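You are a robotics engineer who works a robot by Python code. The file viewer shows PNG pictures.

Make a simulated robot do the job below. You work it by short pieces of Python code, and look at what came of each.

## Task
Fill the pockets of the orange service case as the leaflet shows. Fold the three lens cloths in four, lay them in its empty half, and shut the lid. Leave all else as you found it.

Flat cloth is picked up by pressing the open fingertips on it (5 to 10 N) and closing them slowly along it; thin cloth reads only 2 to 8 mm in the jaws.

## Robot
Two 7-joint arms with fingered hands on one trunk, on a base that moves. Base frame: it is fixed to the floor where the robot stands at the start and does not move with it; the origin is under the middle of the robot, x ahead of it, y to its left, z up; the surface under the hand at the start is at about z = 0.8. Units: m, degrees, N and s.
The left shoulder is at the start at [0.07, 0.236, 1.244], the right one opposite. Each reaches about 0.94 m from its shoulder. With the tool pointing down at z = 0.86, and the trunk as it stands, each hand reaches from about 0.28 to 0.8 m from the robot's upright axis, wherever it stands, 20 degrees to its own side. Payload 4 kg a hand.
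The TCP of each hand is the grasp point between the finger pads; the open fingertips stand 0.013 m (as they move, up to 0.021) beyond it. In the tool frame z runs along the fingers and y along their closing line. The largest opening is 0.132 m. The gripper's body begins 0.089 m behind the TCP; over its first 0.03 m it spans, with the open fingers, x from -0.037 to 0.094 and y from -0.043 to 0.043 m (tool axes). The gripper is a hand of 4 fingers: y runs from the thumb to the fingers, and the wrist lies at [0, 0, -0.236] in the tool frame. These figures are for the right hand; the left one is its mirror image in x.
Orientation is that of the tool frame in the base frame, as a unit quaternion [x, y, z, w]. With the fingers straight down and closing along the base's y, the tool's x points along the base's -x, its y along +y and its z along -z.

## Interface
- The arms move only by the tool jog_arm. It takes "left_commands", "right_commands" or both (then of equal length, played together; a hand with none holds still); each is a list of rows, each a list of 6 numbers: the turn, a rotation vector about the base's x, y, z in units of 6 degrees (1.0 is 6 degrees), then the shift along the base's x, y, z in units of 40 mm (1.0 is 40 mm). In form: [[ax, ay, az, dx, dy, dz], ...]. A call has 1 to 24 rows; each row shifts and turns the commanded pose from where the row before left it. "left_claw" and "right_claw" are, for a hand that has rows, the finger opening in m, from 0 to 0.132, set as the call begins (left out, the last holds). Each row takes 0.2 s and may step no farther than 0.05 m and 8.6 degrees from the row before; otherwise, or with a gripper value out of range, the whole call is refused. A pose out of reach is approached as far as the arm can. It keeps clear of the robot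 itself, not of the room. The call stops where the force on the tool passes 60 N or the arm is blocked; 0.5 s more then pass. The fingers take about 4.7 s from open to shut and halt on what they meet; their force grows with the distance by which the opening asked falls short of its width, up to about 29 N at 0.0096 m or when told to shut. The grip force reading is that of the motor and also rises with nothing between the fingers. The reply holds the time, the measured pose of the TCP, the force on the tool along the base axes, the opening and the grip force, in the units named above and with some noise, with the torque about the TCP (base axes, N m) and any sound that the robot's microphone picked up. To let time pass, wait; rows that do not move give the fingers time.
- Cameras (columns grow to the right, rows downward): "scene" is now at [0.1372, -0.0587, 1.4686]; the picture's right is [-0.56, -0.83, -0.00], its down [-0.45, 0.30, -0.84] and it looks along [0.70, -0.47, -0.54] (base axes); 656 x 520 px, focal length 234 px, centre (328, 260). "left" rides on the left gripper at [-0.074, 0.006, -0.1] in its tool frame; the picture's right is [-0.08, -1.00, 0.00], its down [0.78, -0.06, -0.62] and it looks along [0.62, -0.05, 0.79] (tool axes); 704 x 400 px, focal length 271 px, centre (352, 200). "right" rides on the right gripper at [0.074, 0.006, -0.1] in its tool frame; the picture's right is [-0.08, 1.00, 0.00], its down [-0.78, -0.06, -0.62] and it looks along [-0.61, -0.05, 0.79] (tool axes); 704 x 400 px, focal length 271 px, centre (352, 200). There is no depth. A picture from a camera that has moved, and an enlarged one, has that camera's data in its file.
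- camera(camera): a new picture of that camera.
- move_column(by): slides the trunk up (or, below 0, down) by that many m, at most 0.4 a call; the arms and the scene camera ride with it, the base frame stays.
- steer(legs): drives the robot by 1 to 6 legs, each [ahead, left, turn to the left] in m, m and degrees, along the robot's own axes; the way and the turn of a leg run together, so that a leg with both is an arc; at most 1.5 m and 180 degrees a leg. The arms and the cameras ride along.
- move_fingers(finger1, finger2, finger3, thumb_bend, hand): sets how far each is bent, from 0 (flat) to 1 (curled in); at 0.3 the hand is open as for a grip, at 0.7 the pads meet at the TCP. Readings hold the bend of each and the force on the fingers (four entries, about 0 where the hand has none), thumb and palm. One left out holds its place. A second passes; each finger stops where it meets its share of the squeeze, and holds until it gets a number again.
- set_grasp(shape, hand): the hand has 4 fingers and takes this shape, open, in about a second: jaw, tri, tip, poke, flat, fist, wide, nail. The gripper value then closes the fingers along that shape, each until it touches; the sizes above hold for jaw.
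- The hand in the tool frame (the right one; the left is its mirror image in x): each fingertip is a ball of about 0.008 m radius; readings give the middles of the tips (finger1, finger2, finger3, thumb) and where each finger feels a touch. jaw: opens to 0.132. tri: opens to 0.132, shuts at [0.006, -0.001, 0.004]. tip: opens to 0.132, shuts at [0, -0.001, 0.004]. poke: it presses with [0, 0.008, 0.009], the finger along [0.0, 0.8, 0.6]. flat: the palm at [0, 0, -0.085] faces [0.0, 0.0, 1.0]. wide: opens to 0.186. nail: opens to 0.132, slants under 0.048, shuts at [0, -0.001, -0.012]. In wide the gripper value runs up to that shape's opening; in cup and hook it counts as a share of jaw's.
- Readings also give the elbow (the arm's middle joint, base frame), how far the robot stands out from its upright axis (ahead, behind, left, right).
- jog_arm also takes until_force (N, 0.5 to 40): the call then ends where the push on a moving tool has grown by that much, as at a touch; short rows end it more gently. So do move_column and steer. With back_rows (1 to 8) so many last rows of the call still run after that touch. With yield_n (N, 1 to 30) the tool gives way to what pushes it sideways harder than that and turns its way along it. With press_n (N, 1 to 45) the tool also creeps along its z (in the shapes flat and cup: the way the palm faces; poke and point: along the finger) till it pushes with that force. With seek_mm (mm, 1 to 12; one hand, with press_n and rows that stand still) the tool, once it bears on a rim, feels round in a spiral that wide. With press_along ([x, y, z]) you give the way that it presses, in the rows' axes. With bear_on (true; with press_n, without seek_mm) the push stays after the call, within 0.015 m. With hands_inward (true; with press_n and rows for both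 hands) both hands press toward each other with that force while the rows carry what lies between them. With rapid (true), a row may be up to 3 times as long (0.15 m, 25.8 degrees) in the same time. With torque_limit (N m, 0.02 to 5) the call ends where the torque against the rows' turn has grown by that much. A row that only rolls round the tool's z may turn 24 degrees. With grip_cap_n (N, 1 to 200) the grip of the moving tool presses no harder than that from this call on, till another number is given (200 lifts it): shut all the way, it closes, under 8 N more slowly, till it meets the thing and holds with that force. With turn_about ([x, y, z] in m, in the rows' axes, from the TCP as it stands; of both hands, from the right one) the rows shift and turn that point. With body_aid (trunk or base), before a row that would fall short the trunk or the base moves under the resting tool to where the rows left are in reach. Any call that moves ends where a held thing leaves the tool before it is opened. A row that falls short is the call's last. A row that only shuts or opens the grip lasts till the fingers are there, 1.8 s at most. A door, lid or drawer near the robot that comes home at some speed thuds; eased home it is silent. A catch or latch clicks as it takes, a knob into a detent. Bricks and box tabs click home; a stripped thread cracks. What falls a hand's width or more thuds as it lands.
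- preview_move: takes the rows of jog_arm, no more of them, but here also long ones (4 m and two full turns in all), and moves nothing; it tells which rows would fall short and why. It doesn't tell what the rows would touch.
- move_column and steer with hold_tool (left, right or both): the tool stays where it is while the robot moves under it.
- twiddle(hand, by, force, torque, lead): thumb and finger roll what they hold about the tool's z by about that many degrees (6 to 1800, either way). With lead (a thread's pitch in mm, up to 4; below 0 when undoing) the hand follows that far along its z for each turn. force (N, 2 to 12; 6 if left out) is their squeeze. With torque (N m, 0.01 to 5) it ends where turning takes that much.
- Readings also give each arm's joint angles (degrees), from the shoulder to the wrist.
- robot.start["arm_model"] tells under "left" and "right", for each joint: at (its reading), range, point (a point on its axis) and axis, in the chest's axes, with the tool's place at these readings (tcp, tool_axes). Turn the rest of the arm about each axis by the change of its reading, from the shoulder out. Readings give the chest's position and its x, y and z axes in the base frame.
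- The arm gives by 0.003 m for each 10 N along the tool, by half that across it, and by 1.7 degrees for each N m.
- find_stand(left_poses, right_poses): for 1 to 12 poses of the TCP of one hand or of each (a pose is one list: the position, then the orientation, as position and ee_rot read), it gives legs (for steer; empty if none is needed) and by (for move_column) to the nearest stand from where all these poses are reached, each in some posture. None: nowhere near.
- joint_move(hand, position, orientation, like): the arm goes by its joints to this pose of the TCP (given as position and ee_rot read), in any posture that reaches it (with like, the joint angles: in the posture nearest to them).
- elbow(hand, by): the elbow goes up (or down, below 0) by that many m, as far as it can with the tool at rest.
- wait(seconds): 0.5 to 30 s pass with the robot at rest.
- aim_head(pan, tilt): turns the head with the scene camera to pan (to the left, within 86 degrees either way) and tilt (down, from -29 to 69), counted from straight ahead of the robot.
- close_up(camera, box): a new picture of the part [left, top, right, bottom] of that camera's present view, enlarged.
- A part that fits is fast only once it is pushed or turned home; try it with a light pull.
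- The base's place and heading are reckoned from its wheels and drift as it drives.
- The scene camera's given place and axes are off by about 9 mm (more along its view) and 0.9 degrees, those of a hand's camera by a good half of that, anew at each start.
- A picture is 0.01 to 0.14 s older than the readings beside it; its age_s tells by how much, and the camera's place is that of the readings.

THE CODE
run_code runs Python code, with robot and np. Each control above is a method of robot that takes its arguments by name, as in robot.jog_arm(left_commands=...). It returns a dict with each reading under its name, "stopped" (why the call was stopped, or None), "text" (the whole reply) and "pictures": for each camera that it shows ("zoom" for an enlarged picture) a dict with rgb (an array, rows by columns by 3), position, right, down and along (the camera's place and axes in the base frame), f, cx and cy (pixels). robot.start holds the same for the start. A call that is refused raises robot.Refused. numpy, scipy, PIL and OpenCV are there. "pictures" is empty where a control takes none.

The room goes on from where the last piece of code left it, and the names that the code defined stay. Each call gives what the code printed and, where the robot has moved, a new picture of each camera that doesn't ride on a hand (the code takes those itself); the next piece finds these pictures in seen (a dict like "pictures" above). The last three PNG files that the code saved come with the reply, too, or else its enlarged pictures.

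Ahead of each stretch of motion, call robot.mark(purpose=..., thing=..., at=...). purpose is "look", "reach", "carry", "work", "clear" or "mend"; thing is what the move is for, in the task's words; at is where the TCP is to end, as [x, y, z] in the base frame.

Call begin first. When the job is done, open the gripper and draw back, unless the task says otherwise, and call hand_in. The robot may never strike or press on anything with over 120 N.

Request:
begin()

```text
The code runs in /workdir/runs/start0.
t: 0.0
left_position: [0.5539, -0.0786, 1.1741]
left_ee_rot: [-0.003, 1.0, 0.003, -0.003]
left_contact_force: [0.0, 0.0, 0.0]
left_moment: [0.0, 0.0, 0.0]
left_width: 0.1317
left_finger_force: 0.1
left_shape: jaw
left_bend: [0.3, 0.3, 0.3, 0.3]
left_finger forces: [0.1, 0.0, 0.0, 0.1, 0.0, 0.1]
left_fingertips: [[-0.0231, 0.0749, 0.0049], [-0.0005, 0.0739, 0.0042], [0.023, 0.0744, 0.005], [-0.0003, -0.0764, 0.0042]]
left_joint angles: [136.9, -14.8, -127.5, 62.7, -68.2, 62.4, -105.9]
left_elbow: [0.3089, 0.123, 1.4711]
right_position: [0.38, -0.4509, 1.1932]
right_ee_rot: [-0.002, 1.0, 0.004, -0.002]
right_contact_force: [0.0, 0.0, 0.0]
right_moment: [0.0, 0.0, 0.0]
right_width: 0.1319
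right_finger_force: 0.0
right_shape: jaw
right_bend: [0.3, 0.3, 0.3, 0.3]
right_finger forces: [0.1, 0.0, 0.0, 0.0, 0.1, 0.0]
right_fingertips: [[0.023, 0.0736, 0.0051], [0.0001, 0.074, 0.005], [-0.0235, 0.0735, 0.005], [-0.0002, -0.0746, 0.0041]]
right_joint angles: [5.2, 137.1, 5.1, 112.5, -78.0, 47.3, 27.5]
right_elbow: [0.0779, -0.47, 1.5019]
trunk travel left (down, up): [-0.723, 0.217]
robot x, y, heading: [-0.0019, 0.0016, 0.1]
stands out: [0.66, 0.29, 0.3, 0.55]
chest position: [0.0032, -0.0026, 1.2433]
chest axes: [[1.0, 0.0, -0.0028], [0.0, 1.0, 0.002], [0.0028, -0.002, 1.0]]
head pan, tilt: [-33.9, 32.5]
at 0 s; pictures: scene
```

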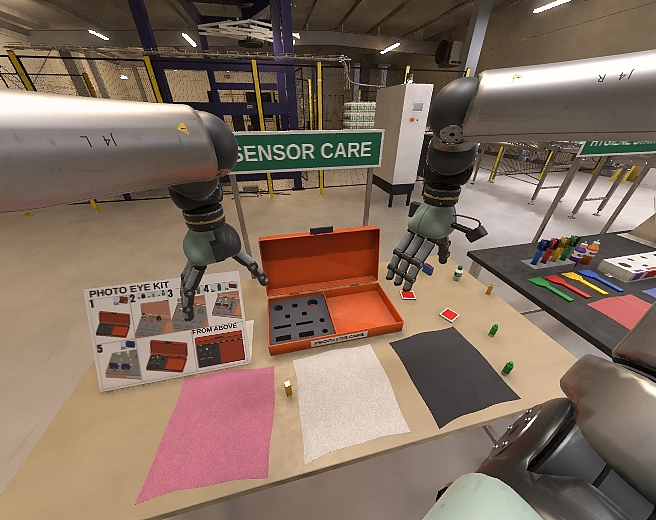

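```python
import os, json
print(robot.start.keys())
print(robot.start['arm_model'])
from PIL import Image
def save(p,name):
    Image.fromarray(p['rgb']).save(name)
r=robot.close_up(camera='scene',box=[75,265,260,400]); save(r['pictures']['zoom'],'leaf.png'); print(r['text'])
r=robot.close_up(camera='scene',box=[250,215,420,365]); save(r['pictures']['zoom'],'case.png')
r=robot.close_up(camera='scene',box=[380,240,540,390]); save(r['pictures']['zoom'],'parts.png')
print({k:v for k,v in r['pictures']['zoom'].items() if k!='rgb'})
```

```text
dict_keys(['stopped', 'text', 't', 'left_position', 'left_ee_rot', 'left_contact_force', 'left_moment', 'left_width', 'left_finger_force', 'left_shape', 'left_bend', 'left_finger forces', 'left_fingertips', 'left_joint angles', 'left_elbow', 'right_position', 'right_ee_rot', 'right_contact_force', 'right_moment', 'right_width', 'right_finger_force', 'right_shape', 'right_bend', 'right_finger forces', 'right_fingertips', 'right_joint angles', 'right_elbow', 'trunk travel left (down, up)', 'robot x, y, heading', 'stands out', 'chest position', 'chest axes', 'head pan, tilt', 'pictures', 'arm_model'])
{'left': {'at': [136.85, -14.81, -127.54, 62.71, -68.15, 62.4, -105.86], 'range': [[-66.0, 170.0], [-23.0, 147.0], [-147.0, 147.0], [2.0, 144.0], [-84.0, 84.0], [-115.0, 115.0], [-172.0, 172.0]], 'point': [[0.0665, 0.1648, 0.0001], [0.0665, 0.238, 0.0], [0.1352, 0.2115, 0.0737], [0.3051, 0.1256, 0.2282], [0.4804, -0.0942, 0.207], [0.5472, -0.0747, 0.1707], [0.5472, -0.0745, 0.1157]], 'axis': [[0.0, -1.0, 0.002], [-0.7315, 0.0014, 0.6818], [-0.6592, 0.2541, -0.7077], [0.6862, 0.5883, -0.4279], [-0.4448, -0.1262, -0.8867], [-0.2789, 0.9603, 0.0033], [-0.0001, -0.0034, 1.0]], 'slides': [False, False, False, False, False, False, False], 'tcp':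 [0.5472, -0.0738, -0.0657], 'tool_axes': [[-1.0, -0.0058, -0.0001], [-0.0058, 1.0, 0.0034], [0.0001, 0.0034, -1.0]]}, 'right': {'at': [5.16, 137.1, 5.07, 112.5, -78.02, 47.35, 27.53], 'range': [[-66.0, 170.0], [-23.0, 147.0], [-147.0, 147.0], [2.0, 144.0], [-84.0, 84.0], [-115.0, 115.0], [-172.0, 172.0]], 'point': [[0.0665, -0.1598, 0.0008], [0.0665, -0.233, 0.0009], [0.0594, -0.3038, 0.0771], [0.0738, -0.4669, 0.2596], [0.3463, -0.3962, 0.2436], [0.3731, -0.4471, 0.1903], [0.3732, -0.4469, 0.1353]], 'axis': [[0.0, -1.0, 0.002], [-0.9957, -0.0002, -0.0928], [-0.068, -0.6792, 0.7308], [-0.1509, 0.731, 0.6655], [0.3146, -0.6027, 0.7334], [0.8854, 0.4648, 0.0021], [0.0004, 0.0038, -1.0]], 'slides': [False, False, False, False, False, False, False], 'tcp': [0.3732, -0.4462, -0.0461], 'tool_axes': [[-1.0, -0.0029, -0.0004], [-0.0029, 1.0, 0.0038], [0.0004, 0.0038, -1.0]]}}
3.55 times; it has an f, cx and cy of its own
{'position': array([ 0.1372, -0.0587,  1.4686]), 'right': array([-5.570e-01, -8.305e-01, -1.000e-04]), 'down': array([-0.4491,  0.3014, -0.8411]), 'along': array([ 0.6986, -0.4685, -0.5409]), 'f': 810.2, 'cx': -129.6, 'cy': 69.3, 'age_s': 0.048}
at 0 s; pictures: leaf.png, case.png, parts.png
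```

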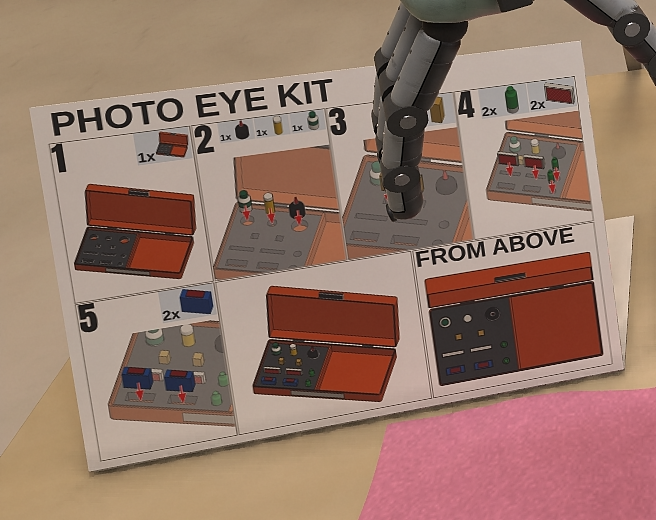

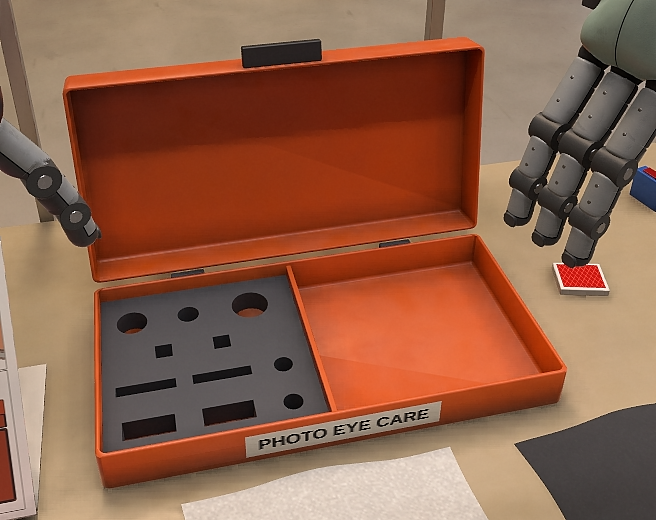

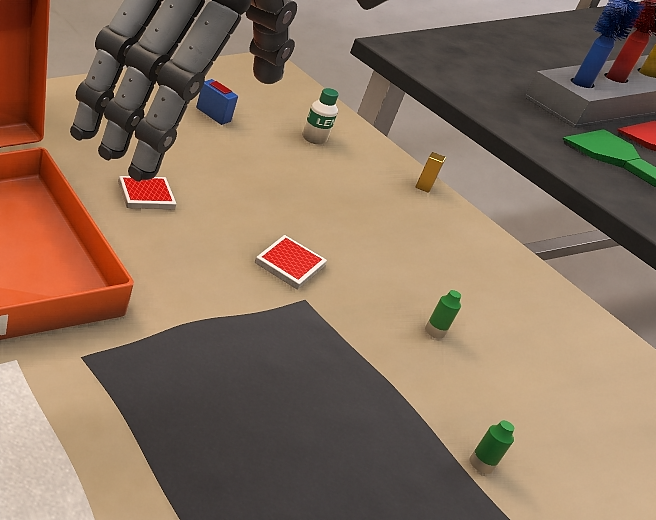

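```python
r=robot.camera(camera='left'); pl=r['pictures']['left']; save(pl,'l.png'); print({k:v for k,v in pl.items() if k!='rgb'})
r=robot.camera(camera='right'); pr=r['pictures']['right']; save(pr,'r.png'); print({k:v for k,v in pr.items() if k!='rgb'})
r=robot.close_up(camera='scene',box=[120,275,230,362]); save(r['pictures']['zoom'],'leaf.png')
```

```text
{'position': array([ 0.6272, -0.0738,  1.2734]), 'right': array([ 0.0828, -0.9965, -0.0069]), 'down': array([-0.7815, -0.0693,  0.6201]), 'along': array([-0.6185, -0.046 , -0.7845]), 'f': 271.2, 'cx': 352.0, 'cy': 200.0, 'age_s': 0.023}
{'position': array([ 0.3069, -0.4464,  1.2933]), 'right': array([0.0751, 0.9972, 0.0065]), 'down': array([ 0.7877, -0.0633,  0.6128]), 'along': array([ 0.6114, -0.0409, -0.7902]), 'f': 271.2, 'cx': 352.0, 'cy': 200.0, 'age_s': 0.048}
at 0 s; pictures: l.png, r.png, leaf.png
```

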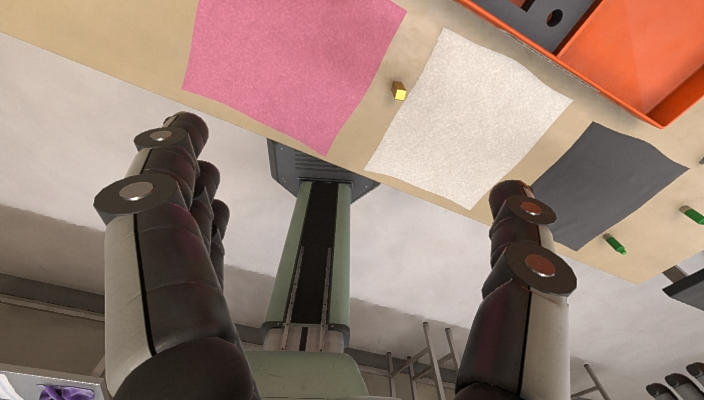

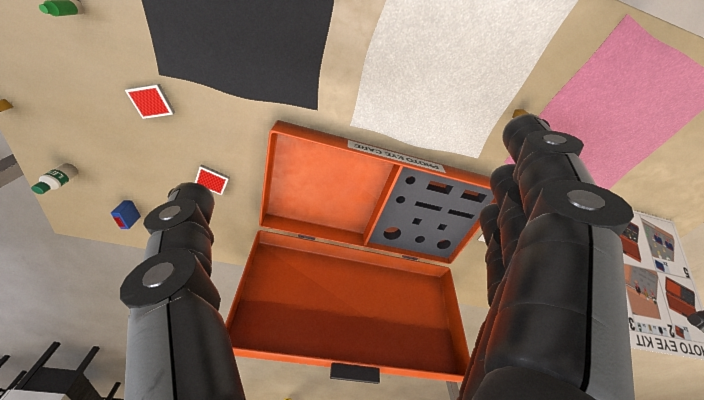

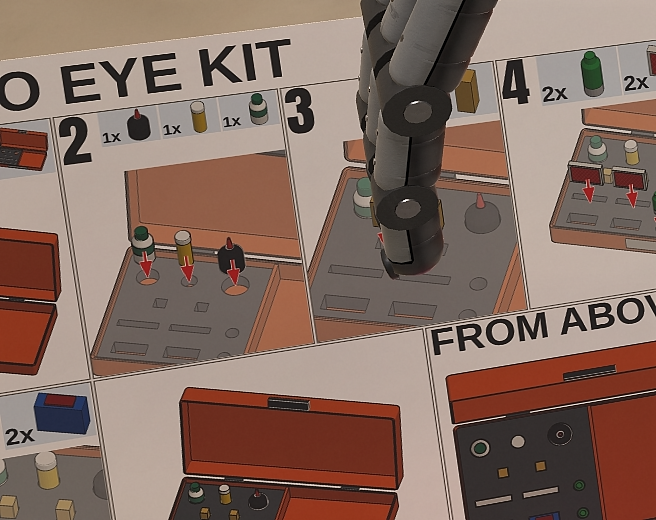

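```python
import cv2
from scipy.spatial.transform import Rotation as Rot
np.set_printoptions(precision=4,suppress=True,linewidth=160)
def ray(p,u,v):
    d=np.array(p['along'])+np.array(p['right'])*(u-p['cx'])/p['f']+np.array(p['down'])*(v-p['cy'])/p['f']
    return np.array(p['position']),d/np.linalg.norm(d)
def onz(p,u,v,z):
    o,d=ray(p,u,v); return o+d*(z-o[2])/d[2]
def proj(p,X):
    X=np.atleast_2d(X)-np.array(p['position'])
    z=X@p['along']
    return np.stack([p['cx']+p['f']*(X@p['right'])/z,p['cy']+p['f']*(X@p['down'])/z],1)
def tri(*obs):
    A=np.zeros((3,3));b=np.zeros(3);R=[]
    for p,u,v in obs:
        o,d=ray(p,u,v);M=np.eye(3)-np.outer(d,d);A+=M;b+=M@o;R.append((o,M))
    X=np.linalg.solve(A,b)
    return X,[round(float(np.linalg.norm(M@(X-o))),4) for o,M in R]
ps=robot.start['pictures']['scene']
print('white NL',tri((ps,305,462),(pl,365,170)))
print('white NR',tri((ps,410,431),(pl,471,209)))
print('white FR',tri((ps,370,343),(pl,573,100),(pr,353,127)))
print('white FL',tri((ps,293,360),(pl,444,28),(pr,477,157)))
print('black FL',tri((ps,390,342),(pl,593,122),(pr,317,109)))
print('black FR',tri((ps,455,327),(pl,687,167),(pr,159,75)))
print('pink NL',tri((ps,136,502),(pl,183,89)))
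print('pink NR',tri((ps,267,478),(pl,326,155),(pr,626,14)))
r=robot.close_up(camera='right',box=[200,300,450,400]); save(r['pictures']['zoom'],'a.png')
r=robot.close_up(camera='scene',box=[400,230,510,330]); save(r['pictures']['zoom'],'b.png')
r=robot.close_up(camera='right',box=[340,140,510,275]); save(r['pictures']['zoom'],'c.png')
```

```text
white NL (array([ 0.3311, -0.1239,  0.7951]), [0.0018, 0.0018])
white NR (array([ 0.2408, -0.3799,  0.7855]), [0.0024, 0.0024])
white FR (array([ 0.5018, -0.4623,  0.7991]), [0.0144, 0.0029, 0.0122])
white FL (array([ 0.5869, -0.2133,  0.8005]), [0.012, 0.0038, 0.0095])
black FL (array([ 0.4664, -0.5256,  0.7937]), [0.0122, 0.0022, 0.0105])
black FR (array([ 0.3873, -0.7963,  0.7761]), [0.0132, 0.0022, 0.0137])
pink NL (array([0.4666, 0.1959, 0.8006]), [0.0055, 0.0055])
pink NR (array([ 0.3602, -0.0407,  0.8015]), [0.0092, 0.0023, 0.0082])
at 0 s; pictures: a.png, b.png, c.png
```

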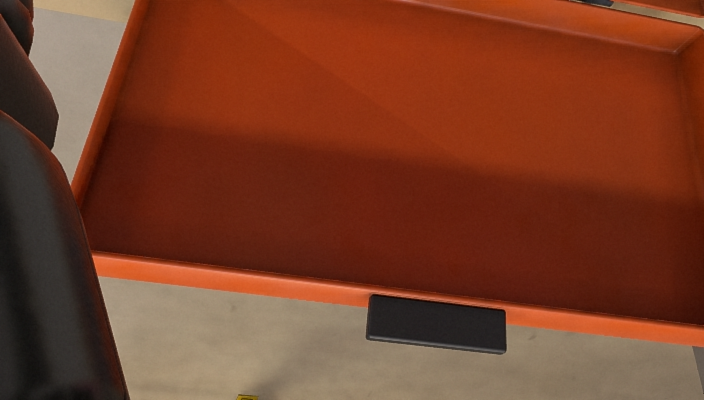

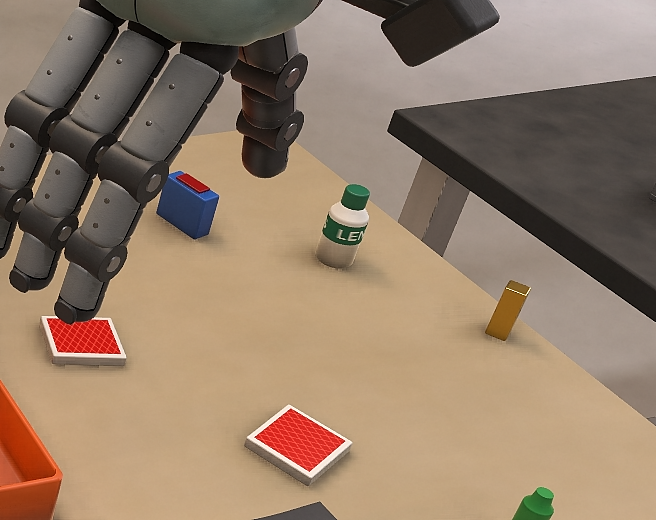

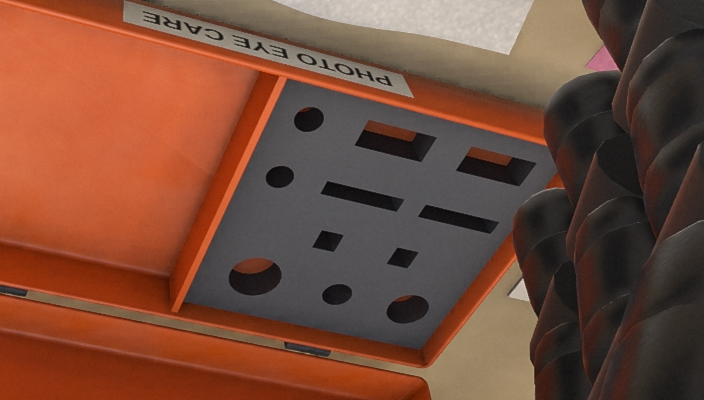

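```python
def topview(p,z,x0,x1,y0,y1,res=0.002):
    # image: up = +x, left = +y
    xs=np.arange(x1,x0,-res); ys=np.arange(y1,y0,-res)
    X,Y=np.meshgrid(xs,ys,indexing='ij')
    P=np.stack([X.ravel(),Y.ravel(),np.full(X.size,z)],1)
    uv=proj(p,P); dz=(P-p['position'])@p['along']
    uv[dz<=0.01]=-1
    return cv2.remap(p['rgb'],(uv[:,0]-0.5).reshape(X.shape).astype(np.float32),(uv[:,1]-0.5).reshape(X.shape).astype(np.float32),cv2.INTER_CUBIC)
def grid(im,x0,x1,y0,y1,res,step=0.1):
    im=im.copy()
    for x in np.arange(np.ceil(x0/step)*step,x1,step):
        r=int((x1-x)/res); cv2.line(im,(0,r),(im.shape[1],r),(0,255,255),1); cv2.putText(im,'%.2f'%x,(2,r-2),0,0.4,(255,255,255),1)
    for y in np.arange(np.ceil(y0/step)*step,y1,step):
        c=int((y1-y)/res); cv2.line(im,(c,0),(c,im.shape[0]),(0,255,255),1); cv2.putText(im,'%.2f'%y,(c+2,12),0,0.4,(255,255,255),1)
    return im
a=(-0.1,1.2,-1.3,0.7)
Image.fromarray(grid(topview(ps,0.8,*a),*a,0.002)).save('a.png')
Image.fromarray(grid(topview(pr,0.8,*a),*a,0.002)).save('b.png')
```

```text
at 0 s; pictures: a.png, b.png
```

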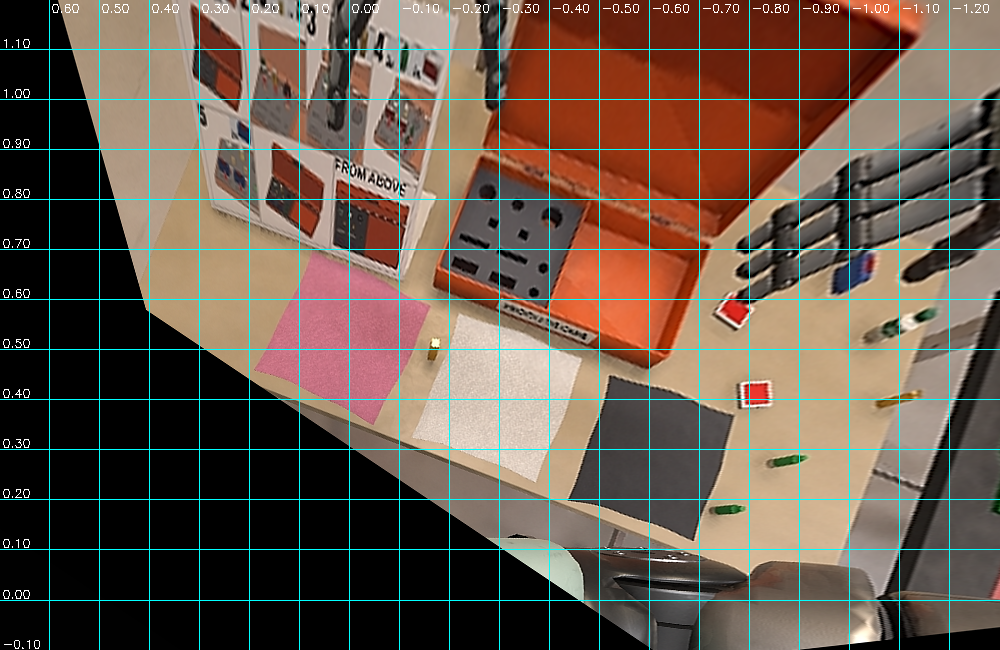

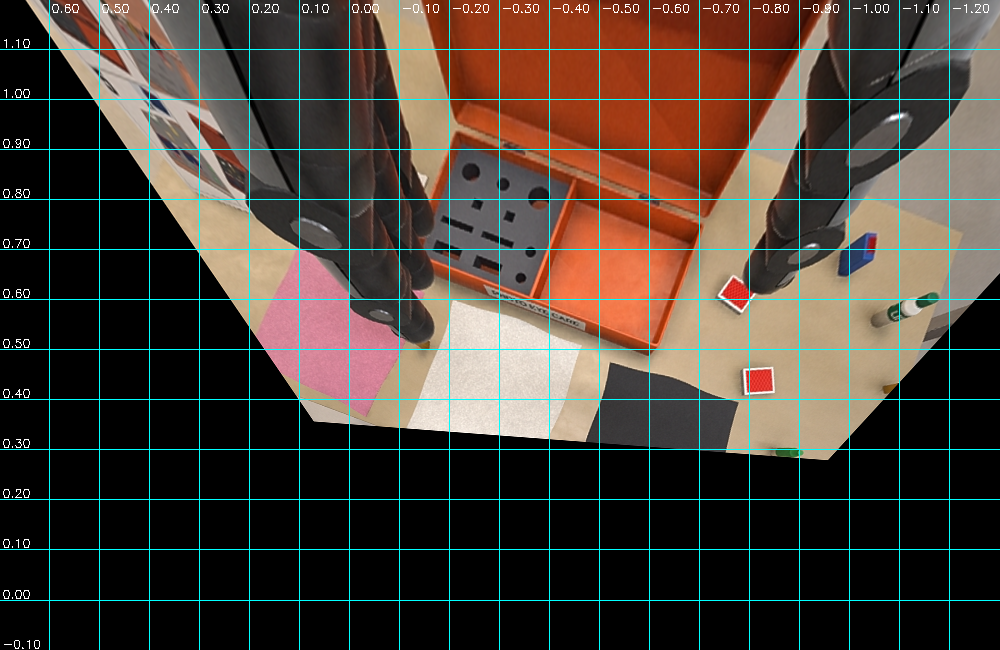

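```python
r=robot.close_up(camera='left',box=[220,120,440,400]); save(r['pictures']['zoom'],'a.png')
r=robot.close_up(camera='scene',box=[180,230,290,340]); save(r['pictures']['zoom'],'b.png')
r=robot.close_up(camera='scene',box=[460,200,656,380]); save(r['pictures']['zoom'],'c.png')
for z in (0.1,0.2,0.3,0.4):
    print(z,onz(pl,325,182,z),onz(pl,300,180,z),onz(pl,351,184,z),onz(pl,383,183,z),onz(pl,267,140,z))
print(onz(pl,320,322,0.9),onz(pl,320,322,1.0),onz(pl,320,352,1.05))
```

```text
0.1 [-0.1905  0.0084  0.1   ] [-0.1892  0.1388  0.1   ] [-0.1913 -0.1284  0.1   ] [-0.1702 -0.2953  0.1   ] [0.0255 0.2856 0.1   ]
0.2 [-0.1208  0.0014  0.2   ] [-0.1197  0.1207  0.2   ] [-0.1215 -0.1238  0.2   ] [-0.1022 -0.2764  0.2   ] [0.0767 0.255  0.2   ]
0.3 [-0.0511 -0.0056  0.3   ] [-0.0501  0.1026  0.3   ] [-0.0518 -0.1191  0.3   ] [-0.0343 -0.2575  0.3   ] [0.128  0.2244 0.3   ]
0.4 [ 0.0186 -0.0126  0.4   ] [0.0195 0.0844 0.4   ] [ 0.018  -0.1145  0.4   ] [ 0.0337 -0.2387  0.4   ] [0.1793 0.1937 0.4   ]
[-0.0977 -0.0439  0.9   ] [ 0.0965 -0.0519  1.    ] [ 0.081 -0.057  1.05 ]
at 0 s; pictures: a.png, b.png, c.png
```

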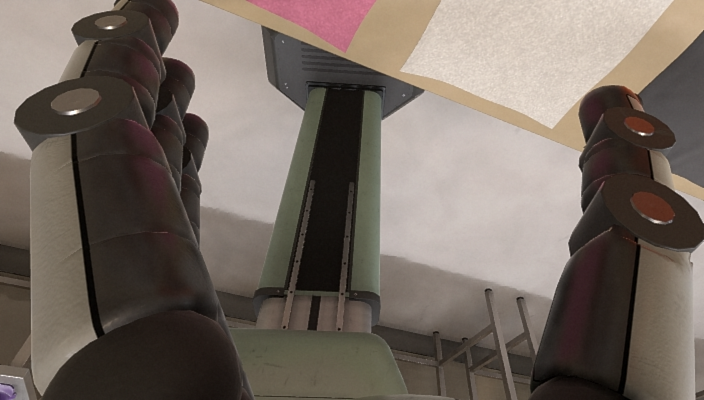

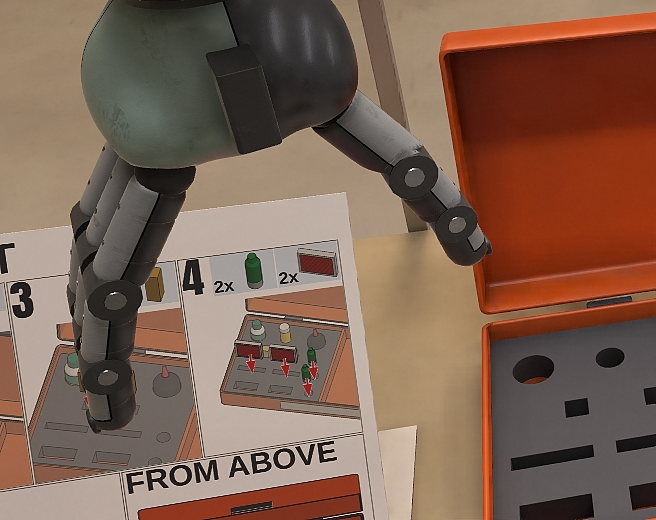

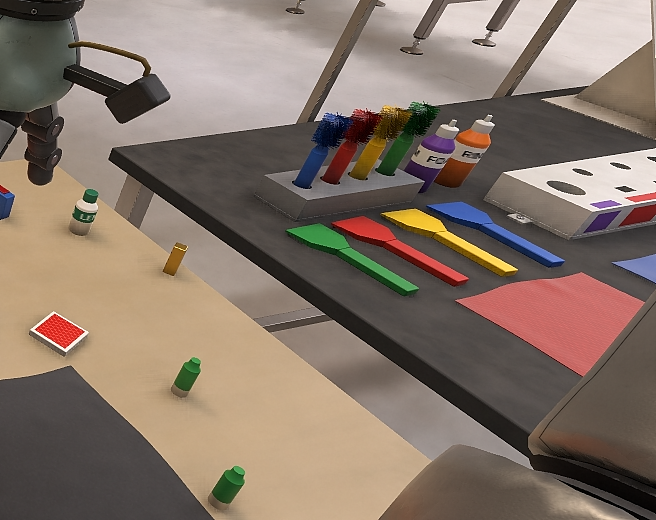

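```python
for uv in [(0,33),(370,181),(640,284)]: print(onz(pl,*uv,0.8))
for uv in [(150,518),(330,470),(500,418)]: print(onz(ps,*uv,0.8))
print('latch',tri((ps,321,230),(pr,355,373)))
print('lid top R',tri((ps,378,226),(pr,229,351)))
print('lid top L',tri((ps,260,237),(pr,468,378)))
print('case NR top',tri((ps,402,321),(pr,277,121),(pl,662,128)))
print('case FR top',tri((ps,377,282),(pr,259,227)))
print('case FL top',tri((ps,268,297),(pr,447,266)))
print('big hole',tri((ps,312.6,302.7),(pr,401.5,233.3)))
print('leaflet top R',tri((ps,239,272),(pr,700,357)))
AM=robot.start['arm_model']
def fk(h,q,frames=False):
    m=AM[h]; R=np.eye(3); t=np.zeros(3); pts=[];axs=[]
    for i in range(7):
        a=np.array(m['axis'][i],float);a/=np.linalg.norm(a); p=np.array(m['point'][i])
        pts.append(R@p+t); axs.append(R@a)
        Ri=Rot.from_rotvec(a*np.radians(q[i]-m['at'][i])).as_matrix()
        t=R@(p-Ri@p)+t; R=R@Ri
    P=R@np.array(m['tcp'])+t; Rt=R@np.array(m['tool_axes']).T
    return (P,Rt,np.array(pts),np.array(axs)) if frames else (P,Rt)
for h in ('left','right'):
    P,Rt,pts,axs=fk(h,np.zeros(7),True); print(h,P,'\n',Rt,'\n',pts,'\n',axs)
```

```text
[0.5271 0.4539 0.8   ]
[ 0.3082 -0.1351  0.8   ]
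[ 0.0174 -0.9623  0.8   ]
[0.4225 0.1674 0.8   ]
[ 0.2869 -0.1643  0.8   ]
[ 0.1282 -0.5865  0.8   ]
latch (array([ 0.8018, -0.4747,  1.1065]), [0.0095, 0.0095])
lid top R (array([ 0.6786, -0.6386,  1.1227]), [0.0052, 0.0052])
lid top L (array([ 0.8872, -0.2722,  1.095 ]), [0.0056, 0.0056])
case NR top (array([ 0.4778, -0.5945,  0.84  ]), [0.007, 0.0085, 0.0087])
case FR top (array([ 0.6847, -0.6724,  0.8585]), [0.0126, 0.0126])
case FL top (array([ 0.8503, -0.2503,  0.8601]), [0.0117, 0.0117])
big hole (array([ 0.7102, -0.3694,  0.8773]), [0.0123, 0.0123])
leaflet top R (array([ 0.604 , -0.1319,  1.1737]), [0.0104, 0.0104])
left [ 0.0691  0.2362 -0.9425] 
 [[ 0.0001  1.      0.0028]
 [ 1.     -0.0001 -0.0018]
 [-0.0018  0.0028 -1.    ]] 
 [[ 0.0665  0.1648  0.0001]
 [ 0.0665  0.238  -0.0001]
 [ 0.0668  0.2378 -0.1043]
 [ 0.0988  0.2374 -0.3473]
 [ 0.0682  0.2368 -0.6276]
 [ 0.0684  0.2367 -0.7061]
 [ 0.0686  0.2366 -0.7611]] 
 [[ 0.     -1.      0.002 ]
 [ 1.      0.      0.0029]
 [-0.0028  0.0019  1.    ]
 [-0.0001 -1.      0.0019]
 [ 1.     -0.      0.0028]
 [-0.0001 -1.      0.0019]
 [-0.0028  0.0018  1.    ]]
right [ 0.0691 -0.2348 -0.9416] 
 [[-0.0001  1.      0.0029]
 [ 1.      0.0001 -0.002 ]
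 [-0.002   0.0029 -1.    ]] 
 [[ 0.0665 -0.1598  0.0008]
 [ 0.0665 -0.233   0.0009]
 [ 0.0668 -0.2332 -0.1034]
 [ 0.0988 -0.2338 -0.3464]
 [ 0.0683 -0.2342 -0.6267]
 [ 0.0685 -0.2343 -0.7052]
 [ 0.0686 -0.2345 -0.7602]] 
 [[ 0.     -1.      0.002 ]
 [-1.     -0.     -0.0029]
 [ 0.0028 -0.0021 -1.    ]
 [ 0.     -1.      0.002 ]
 [-1.     -0.0001 -0.0028]
 [ 0.0001 -1.      0.002 ]
 [ 0.0029 -0.002  -1.    ]]
at 0 s; pictures: none, as the robot has not moved
```

```python
TH=np.radians(-20.0)
RT=Rot.from_euler('z',TH).as_matrix()   # table frame -> base frame
def B(p): return RT@np.array(p,float)
def T(p): return RT.T@np.array(p,float)
R0=np.array([[-1,0,0],[0,1,0],[0,0,-1.]])
def ori(yaw=0,tilt=0,roll=0):
    # table frame: yaw about z ; tilt>0 : fingers point along the yawed +x ; roll about yawed x
    return RT@Rot.from_euler('z',yaw,degrees=True).as_matrix()@Rot.from_euler('y',-tilt,degrees=True).as_matrix()@Rot.from_euler('x',roll,degrees=True).as_matrix()@R0
def pose(p,R): return list(map(float,B(p)))+list(map(float,Rot.from_matrix(R).as_quat()))
print(ori(0,20)[:,2])
for tilt in (0,15,25):
    L=[pose([0.87,-0.80,0.85],ori(-30,tilt)),pose([0.95,-0.71,0.84],ori(-20,tilt)),pose([0.74,-0.87,0.84],ori(-30,tilt)),pose([0.43,-0.62,0.84],ori(-30,tilt)),
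       pose([0.84,0.03,0.86],ori(0,tilt)),pose([0.68,0.03,0.86],ori(0,tilt))]
    r=robot.find_stand(right_poses=L); print(tilt,r['text'])
```

```text
[ 0.3214 -0.117  -0.9397]
0 legs: [[0.225, -0.3, 0.0]]
by: 0.0
15 legs: [[0.3, -0.225, 0.0], [0.0, 0.0, -15.0]]
by: -0.1
25 legs: [[0.225, -0.225, 0.0]]
by: 0.0
at 0 s; pictures: scene
```

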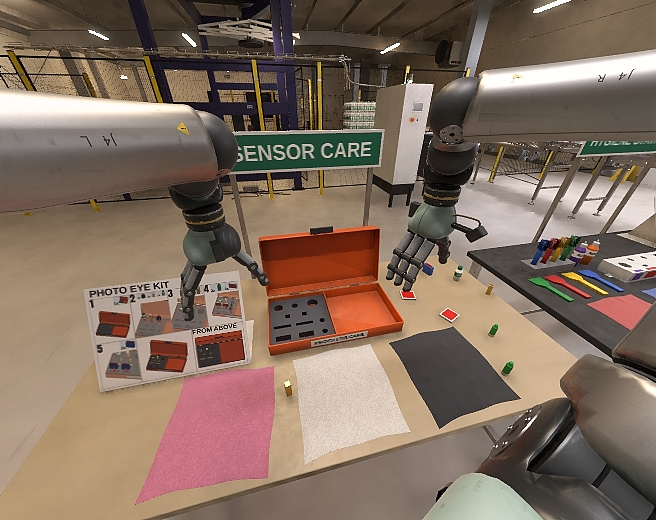

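```python
from scipy.optimize import least_squares
LO=np.array(AM['right']['range'])[:,0];HI=np.array(AM['right']['range'])[:,1]
def jac(h,q):
    P,Rt,pts,axs=fk(h,q,True)
    J=np.zeros((6,7)); J[:3]=np.cross(axs,P-pts).T; J[3:]=axs.T
    return P,Rt,J
def ik(h,P,R,q0,it=60,marg=3):
    q=np.array(q0,float)
    for k in range(it):
        p,r,J=jac(h,q)
        e=np.r_[P-p,0.3*Rot.from_matrix(R@r.T).as_rotvec()]
        if np.linalg.norm(e)<3e-4: break
        J=J.copy();J[3:]*=0.3
        n=np.linalg.norm(e)
        if n>0.1: e=e*0.1/n
        act=np.ones(7)
        for _ in range(3):
            Ja=J*act; dq=np.degrees(Ja.T@np.linalg.solve(Ja@Ja.T+1e-4*np.eye(6),e))
            bad=((q+dq<LO+marg)&(dq<0))|((q+dq>HI-marg)&(dq>0))
            if not (bad&(act>0)).any(): break
            act[bad]=0
        q=np.clip(q+dq,LO+marg,HI-marg)
    p,r=fk(h,q)
    return q,np.linalg.norm(P-p),np.degrees(np.linalg.norm(Rot.from_matrix(R@r.T).as_rotvec()))
def chest_for(ub,vb,head=0,z=1.243):
    return B([ub,vb,z]),RT@Rot.from_euler('z',head,degrees=True).as_matrix()
def ikw(h,pT,R,ch,q0):
    c,Rc=ch
    return ik(h,Rc.T@(B(pT)-c),Rc.T@R,q0)
qR=np.array(robot.start['right_joint angles']);qL=np.array(robot.start['left_joint angles'])
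tests={'bottle':([0.87,-0.80,0.85],-35),'blue':([0.95,-0.71,0.84],-25),'brass':([0.74,-0.87,0.84],-35),'green':([0.43,-0.62,0.84],-30),'pFL':([0.84,0.03,0.86],0),'pNL':([0.68,0.03,0.86],0),'brass2':([0.52,0.01,0.84],0)}
for ub,vb,z in [(0.22,-0.15,1.243),(0.26,-0.15,1.243),(0.26,-0.15,1.15),(0.30,-0.15,1.2)]:
  for tilt in (0,15):
    print(ub,vb,z,tilt)
    for k,(p,y) in tests.items():
        q,e,a=ikw('right',p,ori(y,tilt),chest_for(ub,vb,0,z),qR)
        print('   ',k,q.round(0),round(e,3),round(a,1))
```

```text
0.22 -0.15 1.243 0
    bottle [-42. 130.  -1.  82. -34.  25.  63.] 0.146 12.5
    blue [-49. 136.   3.  82. -22.  24.  65.] 0.155 16.4
    brass [-51. 121.  -1.  70. -32.  31.  51.] 0.059 7.7
    green [ 31. 113. -71. 135. -49. -10.  52.] 0.0 0.0
    pFL [-44. 136.  66. 131. -64.  16.  89.] 0.427 17.3
    pNL [-29. 143.  38. 141. -23.   8. 100.] 0.327 30.2
    brass2 [-27. 136.  58. 141. -54.  38. 100.] 0.405 8.9
0.22 -0.15 1.243 15
    bottle [-53. 127.   5.  77. -23.  15.  62.] 0.078 8.2
    blue [-60. 135.  12.  75. -22.  15.  63.] 0.094 8.7
    brass [-31. 109. -11.  83. -28.   9.  44.] 0.056 8.2
    green [ 106.  121. -122.  130.  -75.  -22.   38.] 0.039 7.4
    pFL [-62. 144.  53. 120. -31.  -6.  77.] 0.266 27.6
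    pNL [-41. 127.  69. 141. -66.   3. 114.] 0.431 31.6
    brass2 [-12. 116.  40. 132. -72.  47.  64.] 0.52 24.5
0.26 -0.15 1.243 0
    bottle [-62. 131.   5.  64. -25.  36.  64.] 0.054 8.5
    blue [-47. 134.   2.  85. -24.  24.  63.] 0.135 14.7
    brass [-44. 118.  -8.  75. -31.  29.  49.] 0.051 7.2
    green [ 56. 117. -94. 138. -55. -13.  46.] 0.0 0.0
    pFL [-43. 136.  66. 135. -63.  17.  92.] 0.417 17.0
    pNL [-41. 129.  69. 141. -66.  19. 106.] 0.411 21.5
    brass2 [-13. 123.  40. 131. -73.  57.  67.] 0.521 18.4
0.26 -0.15 1.243 15
    bottle [-50. 123.   2.  81. -24.  13.  60.] 0.062 7.8
    blue [-59. 133.  12.  78. -24.  14.  61.] 0.075 7.2
    brass [-61. 109.  21.  68. -41.  14.  38.] 0.0 0.0
    green [  76.  123. -116.  131.  -44.  -19.   27.] 0.055 5.5
    pFL [-62. 143.  53. 124. -32.  -7.  78.] 0.257 27.5
    pNL [-56. 143.  57. 139. -40.  -6.  94.] 0.257 24.4
    brass2 [-49. 144.  47. 141. -30.   5.  95.] 0.267 29.0
0.26 -0.15 1.15 0
    bottle [-41. 132.  -1.  75. -37.  36.  56.] 0.077 9.9
    blue [-49. 139.   6.  75. -30.  35.  61.] 0.083 11.8
    brass [-61. 126.   9.  50. -51.  47.  36.] 0.0 0.0
    green [ 76. 124. -83. 141. -81.   3.  47.] 0.014 2.0
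    pFL [-42. 138.  69. 129. -66.  23.  90.] 0.376 16.4
    pNL [-59. 144.  68. 133. -47.  10. 100.] 0.213 23.7
    brass2 [-25. 141.  75. 140. -53.  46. 116.] 0.343 9.8
0.26 -0.15 1.15 15
    bottle [-60. 131.  18.  60. -42.  29.  53.] 0.0 0.0
    blue [-59. 137.  17.  69. -34.  24.  58.] 0.03 4.1
    brass [-36. 112.   5.  73. -50.  17.  37.] 0.0 0.0
    green [ 45. 114. -54. 132. -77.   7.  54.] 0.09 16.5
    pFL [-38. 135.  68. 138. -63.  11.  94.] 0.378 14.3
    pNL [-37. 128.  68. 141. -69.  23.  90.] 0.387 8.5
    brass2 [ -9. 121.  40. 132. -74.  54.  66.] 0.48 25.3
0.3 -0.15 1.2 0
    bottle [-60. 130.  10.  62. -39.  38.  54.] 0.027 4.5
    blue [-47. 134.   4.  83. -30.  27.  60.] 0.091 11.6
    brass [-59. 118.  10.  58. -49.  38.  35.] 0.0 0.0
    green [ 48. 113. -66. 129. -78.   9.  49.] 0.077 11.9
    pFL [-41. 136.  68. 136. -63.  20.  95.] 0.388 16.9
    pNL [-40. 128.  72. 141. -70.  26. 103.] 0.403 17.4
    brass2 [-10. 120.  37. 132. -74.  59.  65.] 0.503 22.5
0.3 -0.15 1.2 15
    bottle [-59. 125.  17.  69. -39.  20.  54.] 0.0 0.0
    blue [-57. 131.  15.  78. -32.  16.  57.] 0.035 4.2
    brass [-32.  98.  10.  76. -56.   5.  29.] 0.0 0.0
    green [ 69. 123. -81. 132. -77.   3.  40.] 0.09 16.5
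    pFL [-61. 143.  57. 127. -36.  -5.  83.] 0.232 27.4
    pNL [-26. 133.  37. 140. -28.  19.  89.] 0.331 30.4
    brass2 [ -7. 110.  36. 133. -74.  51.  62.] 0.504 30.6
at 0 s; pictures: none, as the robot has not moved
```

```python
def ik(h,P,R,q0,marg=3,w=0.002):
    q0=np.clip(np.array(q0,float),LO+marg+.1,HI-marg-.1)
    def f(x):
        p,r=fk(h,np.degrees(x))
        return np.r_[p-P,0.3*Rot.from_matrix(r@R.T).as_rotvec(),w*(x-np.radians(q0))]
    def jf(x):
        p,r,J=jac(h,np.degrees(x)); J=J.copy(); J[3:]*=0.3
        return np.vstack([J,w*np.eye(7)])
    s=least_squares(f,np.radians(q0),jf,bounds=(np.radians(LO+marg),np.radians(HI-marg)),max_nfev=60)
    q=np.degrees(s.x);p,r=fk(h,q)
    return q,np.linalg.norm(P-p),np.degrees(np.linalg.norm(Rot.from_matrix(R@r.T).as_rotvec()))
seeds=[qR,[60,60,-30,80,-30,0,30],[90,30,-60,60,-40,-40,0],[100,10,-100,60,-60,60,90]]
def ikbest(h,p,R,ch):
    out=[ikw(h,p,R,ch,s) for s in seeds]
    out.sort(key=lambda o:round(o[1]+o[2]*0.005,3))
    return out[0]
for ub,vb,z in [(0.22,-0.15,1.243),(0.26,-0.15,1.243),(0.26,-0.15,1.15),(0.30,-0.15,1.2)]:
  for tilt in (0,15):
    print(ub,vb,z,tilt)
    for k,(p,y) in tests.items():
        q,e,a=ikbest('right',p,ori(y,tilt),chest_for(ub,vb,0,z))
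        print('   ',k,q.round(0),round(e,3),round(a,1))
```

```text
0.22 -0.15 1.243 0
    bottle [  85.   35. -144.   15.  -53.   50.   38.] 0.031 6.1
    blue [  84.   27. -144.   15.  -49.   48.   39.] 0.043 8.3
    brass [  82.   46. -144.   15.  -57.   53.   25.] 0.005 1.1
    green [  2. 119. -55. 135. -33.  -9.  55.] 0.0 0.0
    pFL [  89.  -20. -111.   39.  -69.   14.   63.] 0.037 7.2
    pNL [ 86. -19. -99.  61. -81.   1.  81.] 0.0 0.0
    brass2 [  83.  -17. -101.   95.  -81.   -7.  112.] 0.0 0.0
0.22 -0.15 1.243 15
    bottle [  85.   40. -125.   20.  -55.   27.   30.] 0.0 0.0
    blue [  82.   26. -144.   13.  -41.   42.   45.] 0.006 1.0
    brass [ 50.  66. -40.  45. -72. -20.   2.] 0.0 0.0
    green [ 115.  136. -124.  141.  -81.  -32.   35.] 0.002 0.2
    pFL [ 71. -20. -66.  36. -76. -45.  42.] 0.013 2.8
    pNL [  23.  -20.  -46.   87.  -24. -108.  -18.] 0.0 0.0
    brass2 [  16.   -5.  -73.  109.   -0. -112.  -17.] 0.011 2.2
0.26 -0.15 1.243 0
    bottle [  85.   37. -144.   16.  -57.   50.   34.] 0.015 3.1
    blue [  85.   28. -144.   17.  -53.   49.   36.] 0.025 5.0
    brass [  85.   54. -128.   24.  -68.   36.   13.] 0.0 0.0
    green [  5. 122. -65. 138. -26. -11.  50.] 0.0 0.0
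    pFL [  86.  -20. -101.   41.  -76.    4.   62.] 0.025 4.9
    pNL [ 86. -18. -99.  71. -81.  -1.  89.] 0.0 0.0
    brass2 [  83.  -19. -102.  100.  -81.   -8.  119.] 0.0 0.0
0.26 -0.15 1.243 15
    bottle [ 68.  54. -59.  35. -71. -20.   8.] 0.0 0.0
    blue [ 72.  36. -48.  15. -66. -31. -13.] 0.0 0.0
    brass [ 35.  73. -32.  58. -71. -17.   8.] 0.0 0.0
    green [ 109.  144. -120.  141.  -76.  -30.   24.] 0.01 1.1
    pFL [ 76. -20. -82.  43. -80. -31.  58.] 0.005 1.0
    pNL [  18.  -20.  -48.   92.  -29. -112.  -13.] 0.0 0.0
    brass2 [  15.   -4.  -78.  112.   -0. -112.  -12.] 0.016 3.3
0.26 -0.15 1.15 0
    bottle [-63. 144. -12.  53.  -8.  56.  81.] 0.019 2.6
    blue [  95.   29. -144.   20.  -66.   48.   27.] 0.024 4.9
    brass [-59. 127.   4.  52. -46.  49.  40.] 0.0 0.0
    green [ 76. 124. -83. 141. -81.   3.  48.] 0.012 1.8
    pFL [ 100.  -20. -107.   47.  -77.   20.   68.] 0.022 4.5
    pNL [101. -17. -98.  77. -81.  13.  95.] 0.0 0.0
    brass2 [ 98. -19. -94. 106. -81.   6. 125.] 0.0 0.0
0.26 -0.15 1.15 15
    bottle [-60. 131.  17.  60. -42.  29.  54.] 0.0 0.0
    blue [ 83.  40. -63.  23. -78. -24.   1.] 0.0 0.0
    brass [-36. 113.   2.  74. -47.  19.  39.] 0.0 0.0
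    green [ 96. 138. -95. 141. -81.  -6.  32.] 0.04 5.5
    pFL [ 95. -20. -96.  52. -81.  -5.  72.] 0.004 0.8
    pNL [103. -19. -99.  88. -81.  -1. 107.] 0.0 0.0
    brass2 [104. -20. -96. 115. -81.  -4. 135.] 0.019 4.1
0.3 -0.15 1.2 0
    bottle [  92.   41. -144.   22.  -67.   48.   26.] 0.001 0.1
    blue [  90.   30. -144.   20.  -64.   49.   28.] 0.007 1.5
    brass [-57. 120.   5.  60. -45.  39.  39.] 0.0 0.0
    green [  89.  132. -102.  141.  -81.   -9.   38.] 0.009 1.2
    pFL [ 91. -20. -99.  48. -81.   7.  69.] 0.013 2.5
    pNL [ 93. -17. -98.  83. -81.   4. 100.] 0.0 0.0
    brass2 [ 89. -20. -98. 109. -81.  -3. 128.] 0.007 1.5
0.3 -0.15 1.2 15
    bottle [-59. 125.  16.  69. -38.  20.  55.] 0.0 0.0
    blue [ 71.  51. -60.  47. -77. -22.  12.] 0.0 0.0
    brass [-29. 105.  -4.  78. -46.  11.  36.] 0.0 0.0
    green [-63. 137. -75. 141.  67. -15.  29.] 0.031 4.0
    pFL [ 89. -19. -97.  59. -81. -12.  78.] 0.0 0.0
    pNL [  97.  -20. -102.   93.  -81.   -8.  113.] 0.002 0.5
    brass2 [  93.  -20. -101.  117.  -81.  -13.  136.] 0.031 7.5
at 0 s; pictures: none, as the robot has not moved
```

```python
import time
def ori2(az=0,tilt=0,flip=False,roll=0):
    # az: direction (table frame) into which the fingers lean; flip: tool turned 180 about its own z
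    R=ori(az,tilt,roll)
    return R@np.diag([-1,-1,1.]) if flip else R
seeds=[[80,50,-80,50,-60,0,-120],[40,30,-40,80,-20,-40,-130],[40,30,-40,80,-20,-40,130]]
tests={'bottle':([0.87,-0.80,0.85],-35,30),'blue':([0.95,-0.71,0.84],-25,30),'brass':([0.74,-0.87,0.84],-35,30),'green':([0.43,-0.62,0.84],-60,30),'pFL':([0.84,0.03,0.86],0,30),'pNL':([0.68,0.03,0.86],0,30),'brass2':([0.52,0.01,0.84],30,30),'slot':([0.72,0.02,0.86],0,60)}
t0=time.time()
for ub,vb,hd,z in [(0.2,-0.15,0,1.243),(0.2,-0.1,0,1.243),(0.2,-0.15,20,1.243),(0.2,-0.05,0,1.243),(0.24,-0.1,10,1.243),(0.2,-0.1,10,1.33)]:
    print(ub,vb,hd,z)
    for k,(p,y,t) in tests.items():
        q,e,a=ikbest('right',p,ori2(y,t,True),chest_for(ub,vb,hd,z))
        print('   ',k,q.round(0),round(e,3),round(a,1))
print(time.time()-t0)
```

```text
0.2 -0.15 0 1.243
    bottle [  79.   57.  -96.   51.  -48.  -10. -151.] 0.0 0.0
    blue [  80.   42. -102.   37.  -45.   -2. -155.] 0.0 0.0
    brass [  71.   80.  -92.   71.  -42.  -10. -155.] 0.0 0.0
    green [-44.  30.   3. 141.  81. -85.  90.] 0.025 0.9
    pFL [  76.  -20.  -87.   43.  -67.  -40. -127.] 0.0 0.0
    pNL [  29.  -15.  -53.   87.  -48. -103. -169.] 0.0 0.0
    brass2 [  84.  -18. -111.  113.  -81.  -42.  -77.] 0.0 0.0
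    slot [  55.   -8.  -92.   84.  -57.  -95. -121.] 0.0 0.0
0.2 -0.1 0 1.243
    bottle [  79.   53. -101.   35.  -45.    1. -157.] 0.0 0.0
    blue [  80.   35. -120.   20.  -38.   18. -150.] 0.0 0.0
    brass [  71.   76.  -94.   58.  -41.   -2. -161.] 0.0 0.0
    green [  82.  115. -120.  141.  -53.  -54. -107.] 0.001 0.1
    pFL [  81.  -11.  -97.   58.  -69.  -32. -115.] 0.0 0.0
    pNL [  88.  -13. -107.   91.  -81.  -31.  -74.] 0.0 0.0
    brass2 [  86.  -12. -113.  122.  -81.  -44.  -73.] 0.0 0.0
    slot [  54.    1.  -91.   94.  -55.  -97. -124.] 0.0 0.0
0.2 -0.15 20 1.243
    bottle [  67.   90.  -93.   67.  -41.   -7. -145.] 0.0 0.0
    blue [  70.   79.  -93.   61.  -43.   -8. -151.] 0.0 0.0
    brass [  65.  107. -105.   78.  -28.   -2. -147.] 0.0 0.0
    green [-10. -20.  72. 141.  81. -91.  16.] 0.023 1.1
    pFL [ 81.   9. -96.  72. -77. -36. -98.] 0.0 0.0
    pNL [  95.   -3. -115.   99.  -81.  -24.  -55.] 0.0 0.0
    brass2 [  95.  -13. -120.  124.  -81.  -37.  -49.] 0.0 0.0
    slot [  46.   14.  -80.  102.  -44. -108. -133.] 0.0 0.0
0.2 -0.05 0 1.243
    bottle [  78.   42. -142.   14.  -24.   33. -130.] 0.0 0.0
    blue [ 65.  30.  18.  10.  -1. -49.  80.] 0.006 0.6
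    brass [  73.   70.  -99.   39.  -39.    9. -166.] 0.0 0.0
    green [  63.  117. -107.  135.  -36.  -46. -118.] 0.0 0.0
    pFL [  81.   -2.  -97.   69.  -70.  -34. -113.] 0.0 0.0
    pNL [  89.   -5. -108.  100.  -81.  -33.  -72.] 0.0 0.0
    brass2 [  87.   -6. -116.  129.  -81.  -47.  -71.] 0.0 0.0
    slot [  54.    9.  -91.  103.  -54.  -97. -125.] 0.0 0.0
0.24 -0.1 10 1.243
    bottle [  71.   81.  -92.   61.  -43.   -6. -153.] 0.0 0.0
    blue [  74.   69.  -94.   56.  -43.   -6. -157.] 0.0 0.0
    brass [  64.   97.  -98.   71.  -31.    1. -154.] 0.0 0.0
    green [-18. -14.  60. 141.  81. -93.  21.] 0.005 0.3
    pFL [ 81.   4. -97.  79. -78. -37. -96.] 0.0 0.0
    pNL [  96.  -10. -115.  105.  -81.  -26.  -52.] 0.0 0.0
    brass2 [  18.   19.  -77.  132.  -17. -102.  166.] 0.0 0.0
    slot [  46.   11.  -87.  107.  -45. -109. -133.] 0.0 0.0
0.2 -0.1 10 1.33
    bottle [  63.   62.  -98.   34.  -33.    5. -151.] 0.0 0.0
    blue [  67.   46. -112.   19.  -29.   16. -149.] 0.0 0.0
    brass [  53.   81. -100.   53.  -20.    6. -147.] 0.0 0.0
    green [  44.  105. -125.  130.    9.  -55. -127.] 0.0 0.0
    pFL [  73.    2.  -99.   63.  -62.  -39. -114.] 0.0 0.0
    pNL [  25.    2.  -50.   93.  -65.  -96. -146.] 0.0 0.0
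    brass2 [  22.   17.  -71.  116.  -69.  -87. -146.] 0.0 0.0
    slot [  55.    5. -103.   89.  -52.  -94. -109.] 0.0 0.0
1.321789026260376
at 0 s; pictures: none, as the robot has not moved
```

```python
S={}
def upd(r):
    for k,v in r.items():
        if k not in('pictures','text'): S[k]=v
    return r
upd(robot.start)
robot.mark(purpose='reach',thing='stand at the service case',at=[0.45,-0.67,1.19])
r=upd(robot.steer(legs=[[0.1675,-0.148,-10]])); print(r['text'])
r=upd(robot.aim_head(pan=-18,tilt=50)); print(r['text'][-300:])
```

```text
t: 2.3
left_position: [0.6874, -0.3405, 1.1744]
left_ee_rot: [0.085, 0.996, 0.005, -0.003]
left_contact_force: [-0.3, 0.1, 0.0]
left_moment: [-0.01, -0.06, -0.01]
left_width: 0.1317
left_finger_force: 0.1
left_shape: jaw
left_bend: [0.3, 0.3, 0.3, 0.3]
left_finger forces: [0.1, 0.0, 0.0, 0.0, 0.1, 0.0]
left_fingertips: [[-0.0231, 0.0749, 0.0049], [-0.0005, 0.0739, 0.0042], [0.023, 0.0744, 0.005], [-0.0003, -0.0764, 0.0042]]
left_joint angles: [136.9, -14.9, -127.6, 62.6, -68.2, 62.6, -106.0]
left_elbow: [0.4821, -0.0991, 1.471]
right_position: [0.4507, -0.6764, 1.1926]
right_ee_rot: [0.086, 0.996, 0.006, -0.003]
right_contact_force: [0.1, 0.1, -0.2]
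right_moment: [-0.02, 0.02, 0.0]
right_width: 0.1319
right_finger_force: 0.1
right_shape: jaw
right_bend: [0.3, 0.3, 0.3, 0.3]
right_finger forces: [0.1, 0.0, 0.0, 0.1, 0.0, 0.0]
right_fingertips: [[0.023, 0.0736, 0.0051], [0.0001, 0.074, 0.005], [-0.0235, 0.0735, 0.005], [-0.0002, -0.0746, 0.0041]]
right_joint angles: [5.3, 137.1, 5.0, 112.5, -78.1, 47.4, 27.5]
right_elbow: [0.1499, -0.642, 1.5021]
trunk travel left (down, up): [-0.723, 0.217]
robot x, y, heading: [0.1563, -0.1657, -9.8]
stands out: [0.66, 0.29, 0.3, 0.55]
chest position: [0.1593, -0.1692, 1.2434]
chest axes: [[0.9845, -0.1753, -0.0032], [0.1754, 0.9845, 0.0027], [0.0027, -0.0032, 1.0]]
head pan, tilt: [-33.9, 32.5]
412, 1.502]
trunk travel left (down, up): [-0.723, 0.217]
robot x, y, heading: [0.1562, -0.1655, -9.8]
stands out: [0.66, 0.29, 0.3, 0.55]
chest position: [0.159, -0.1683, 1.2435]
chest axes: [[0.9845, -0.1753, -0.0029], [0.1753, 0.9845, 0.0022], [0.0025, -0.0026, 1.0]]
head pan, tilt: [-18.1, 49.9]
at 4 s; pictures: scene
```

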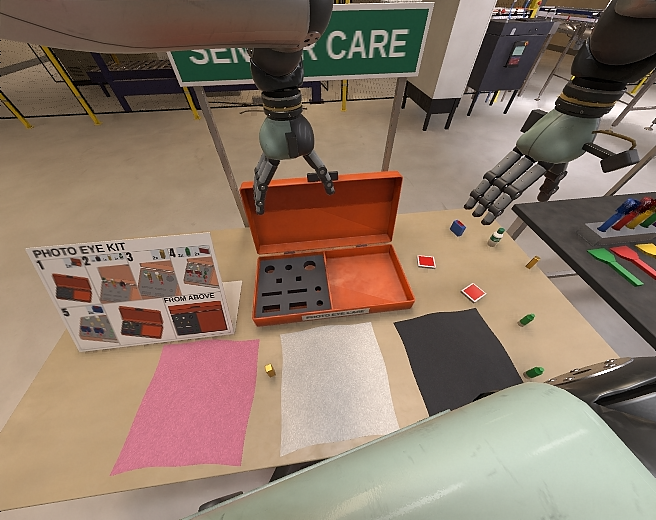

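```python
ps1=seen['scene']; print({k:v for k,v in ps1.items() if k!='rgb'})
pl1=robot.camera(camera='left')['pictures']['left']; pr1=robot.camera(camera='right')['pictures']['right']
Image.fromarray(np.vstack([pl1['rgb'],pr1['rgb']])).save('a.png')
r=robot.close_up(camera='scene',box=[20,235,140,355]); save(r['pictures']['zoom'],'b.png')
r=robot.close_up(camera='scene',box=[120,225,245,345]); save(r['pictures']['zoom'],'c.png')
```

```text
{'position': array([ 0.2839, -0.2179,  1.4403]), 'right': array([-0.472 , -0.8816, -0.0012]), 'down': array([-0.676 ,  0.3628, -0.6414]), 'along': array([ 0.5659, -0.302 , -0.7672]), 'f': 233.7, 'cx': 328.0, 'cy': 260.0, 'age_s': 0.028}
at 4 s; pictures: a.png, b.png, c.png
```

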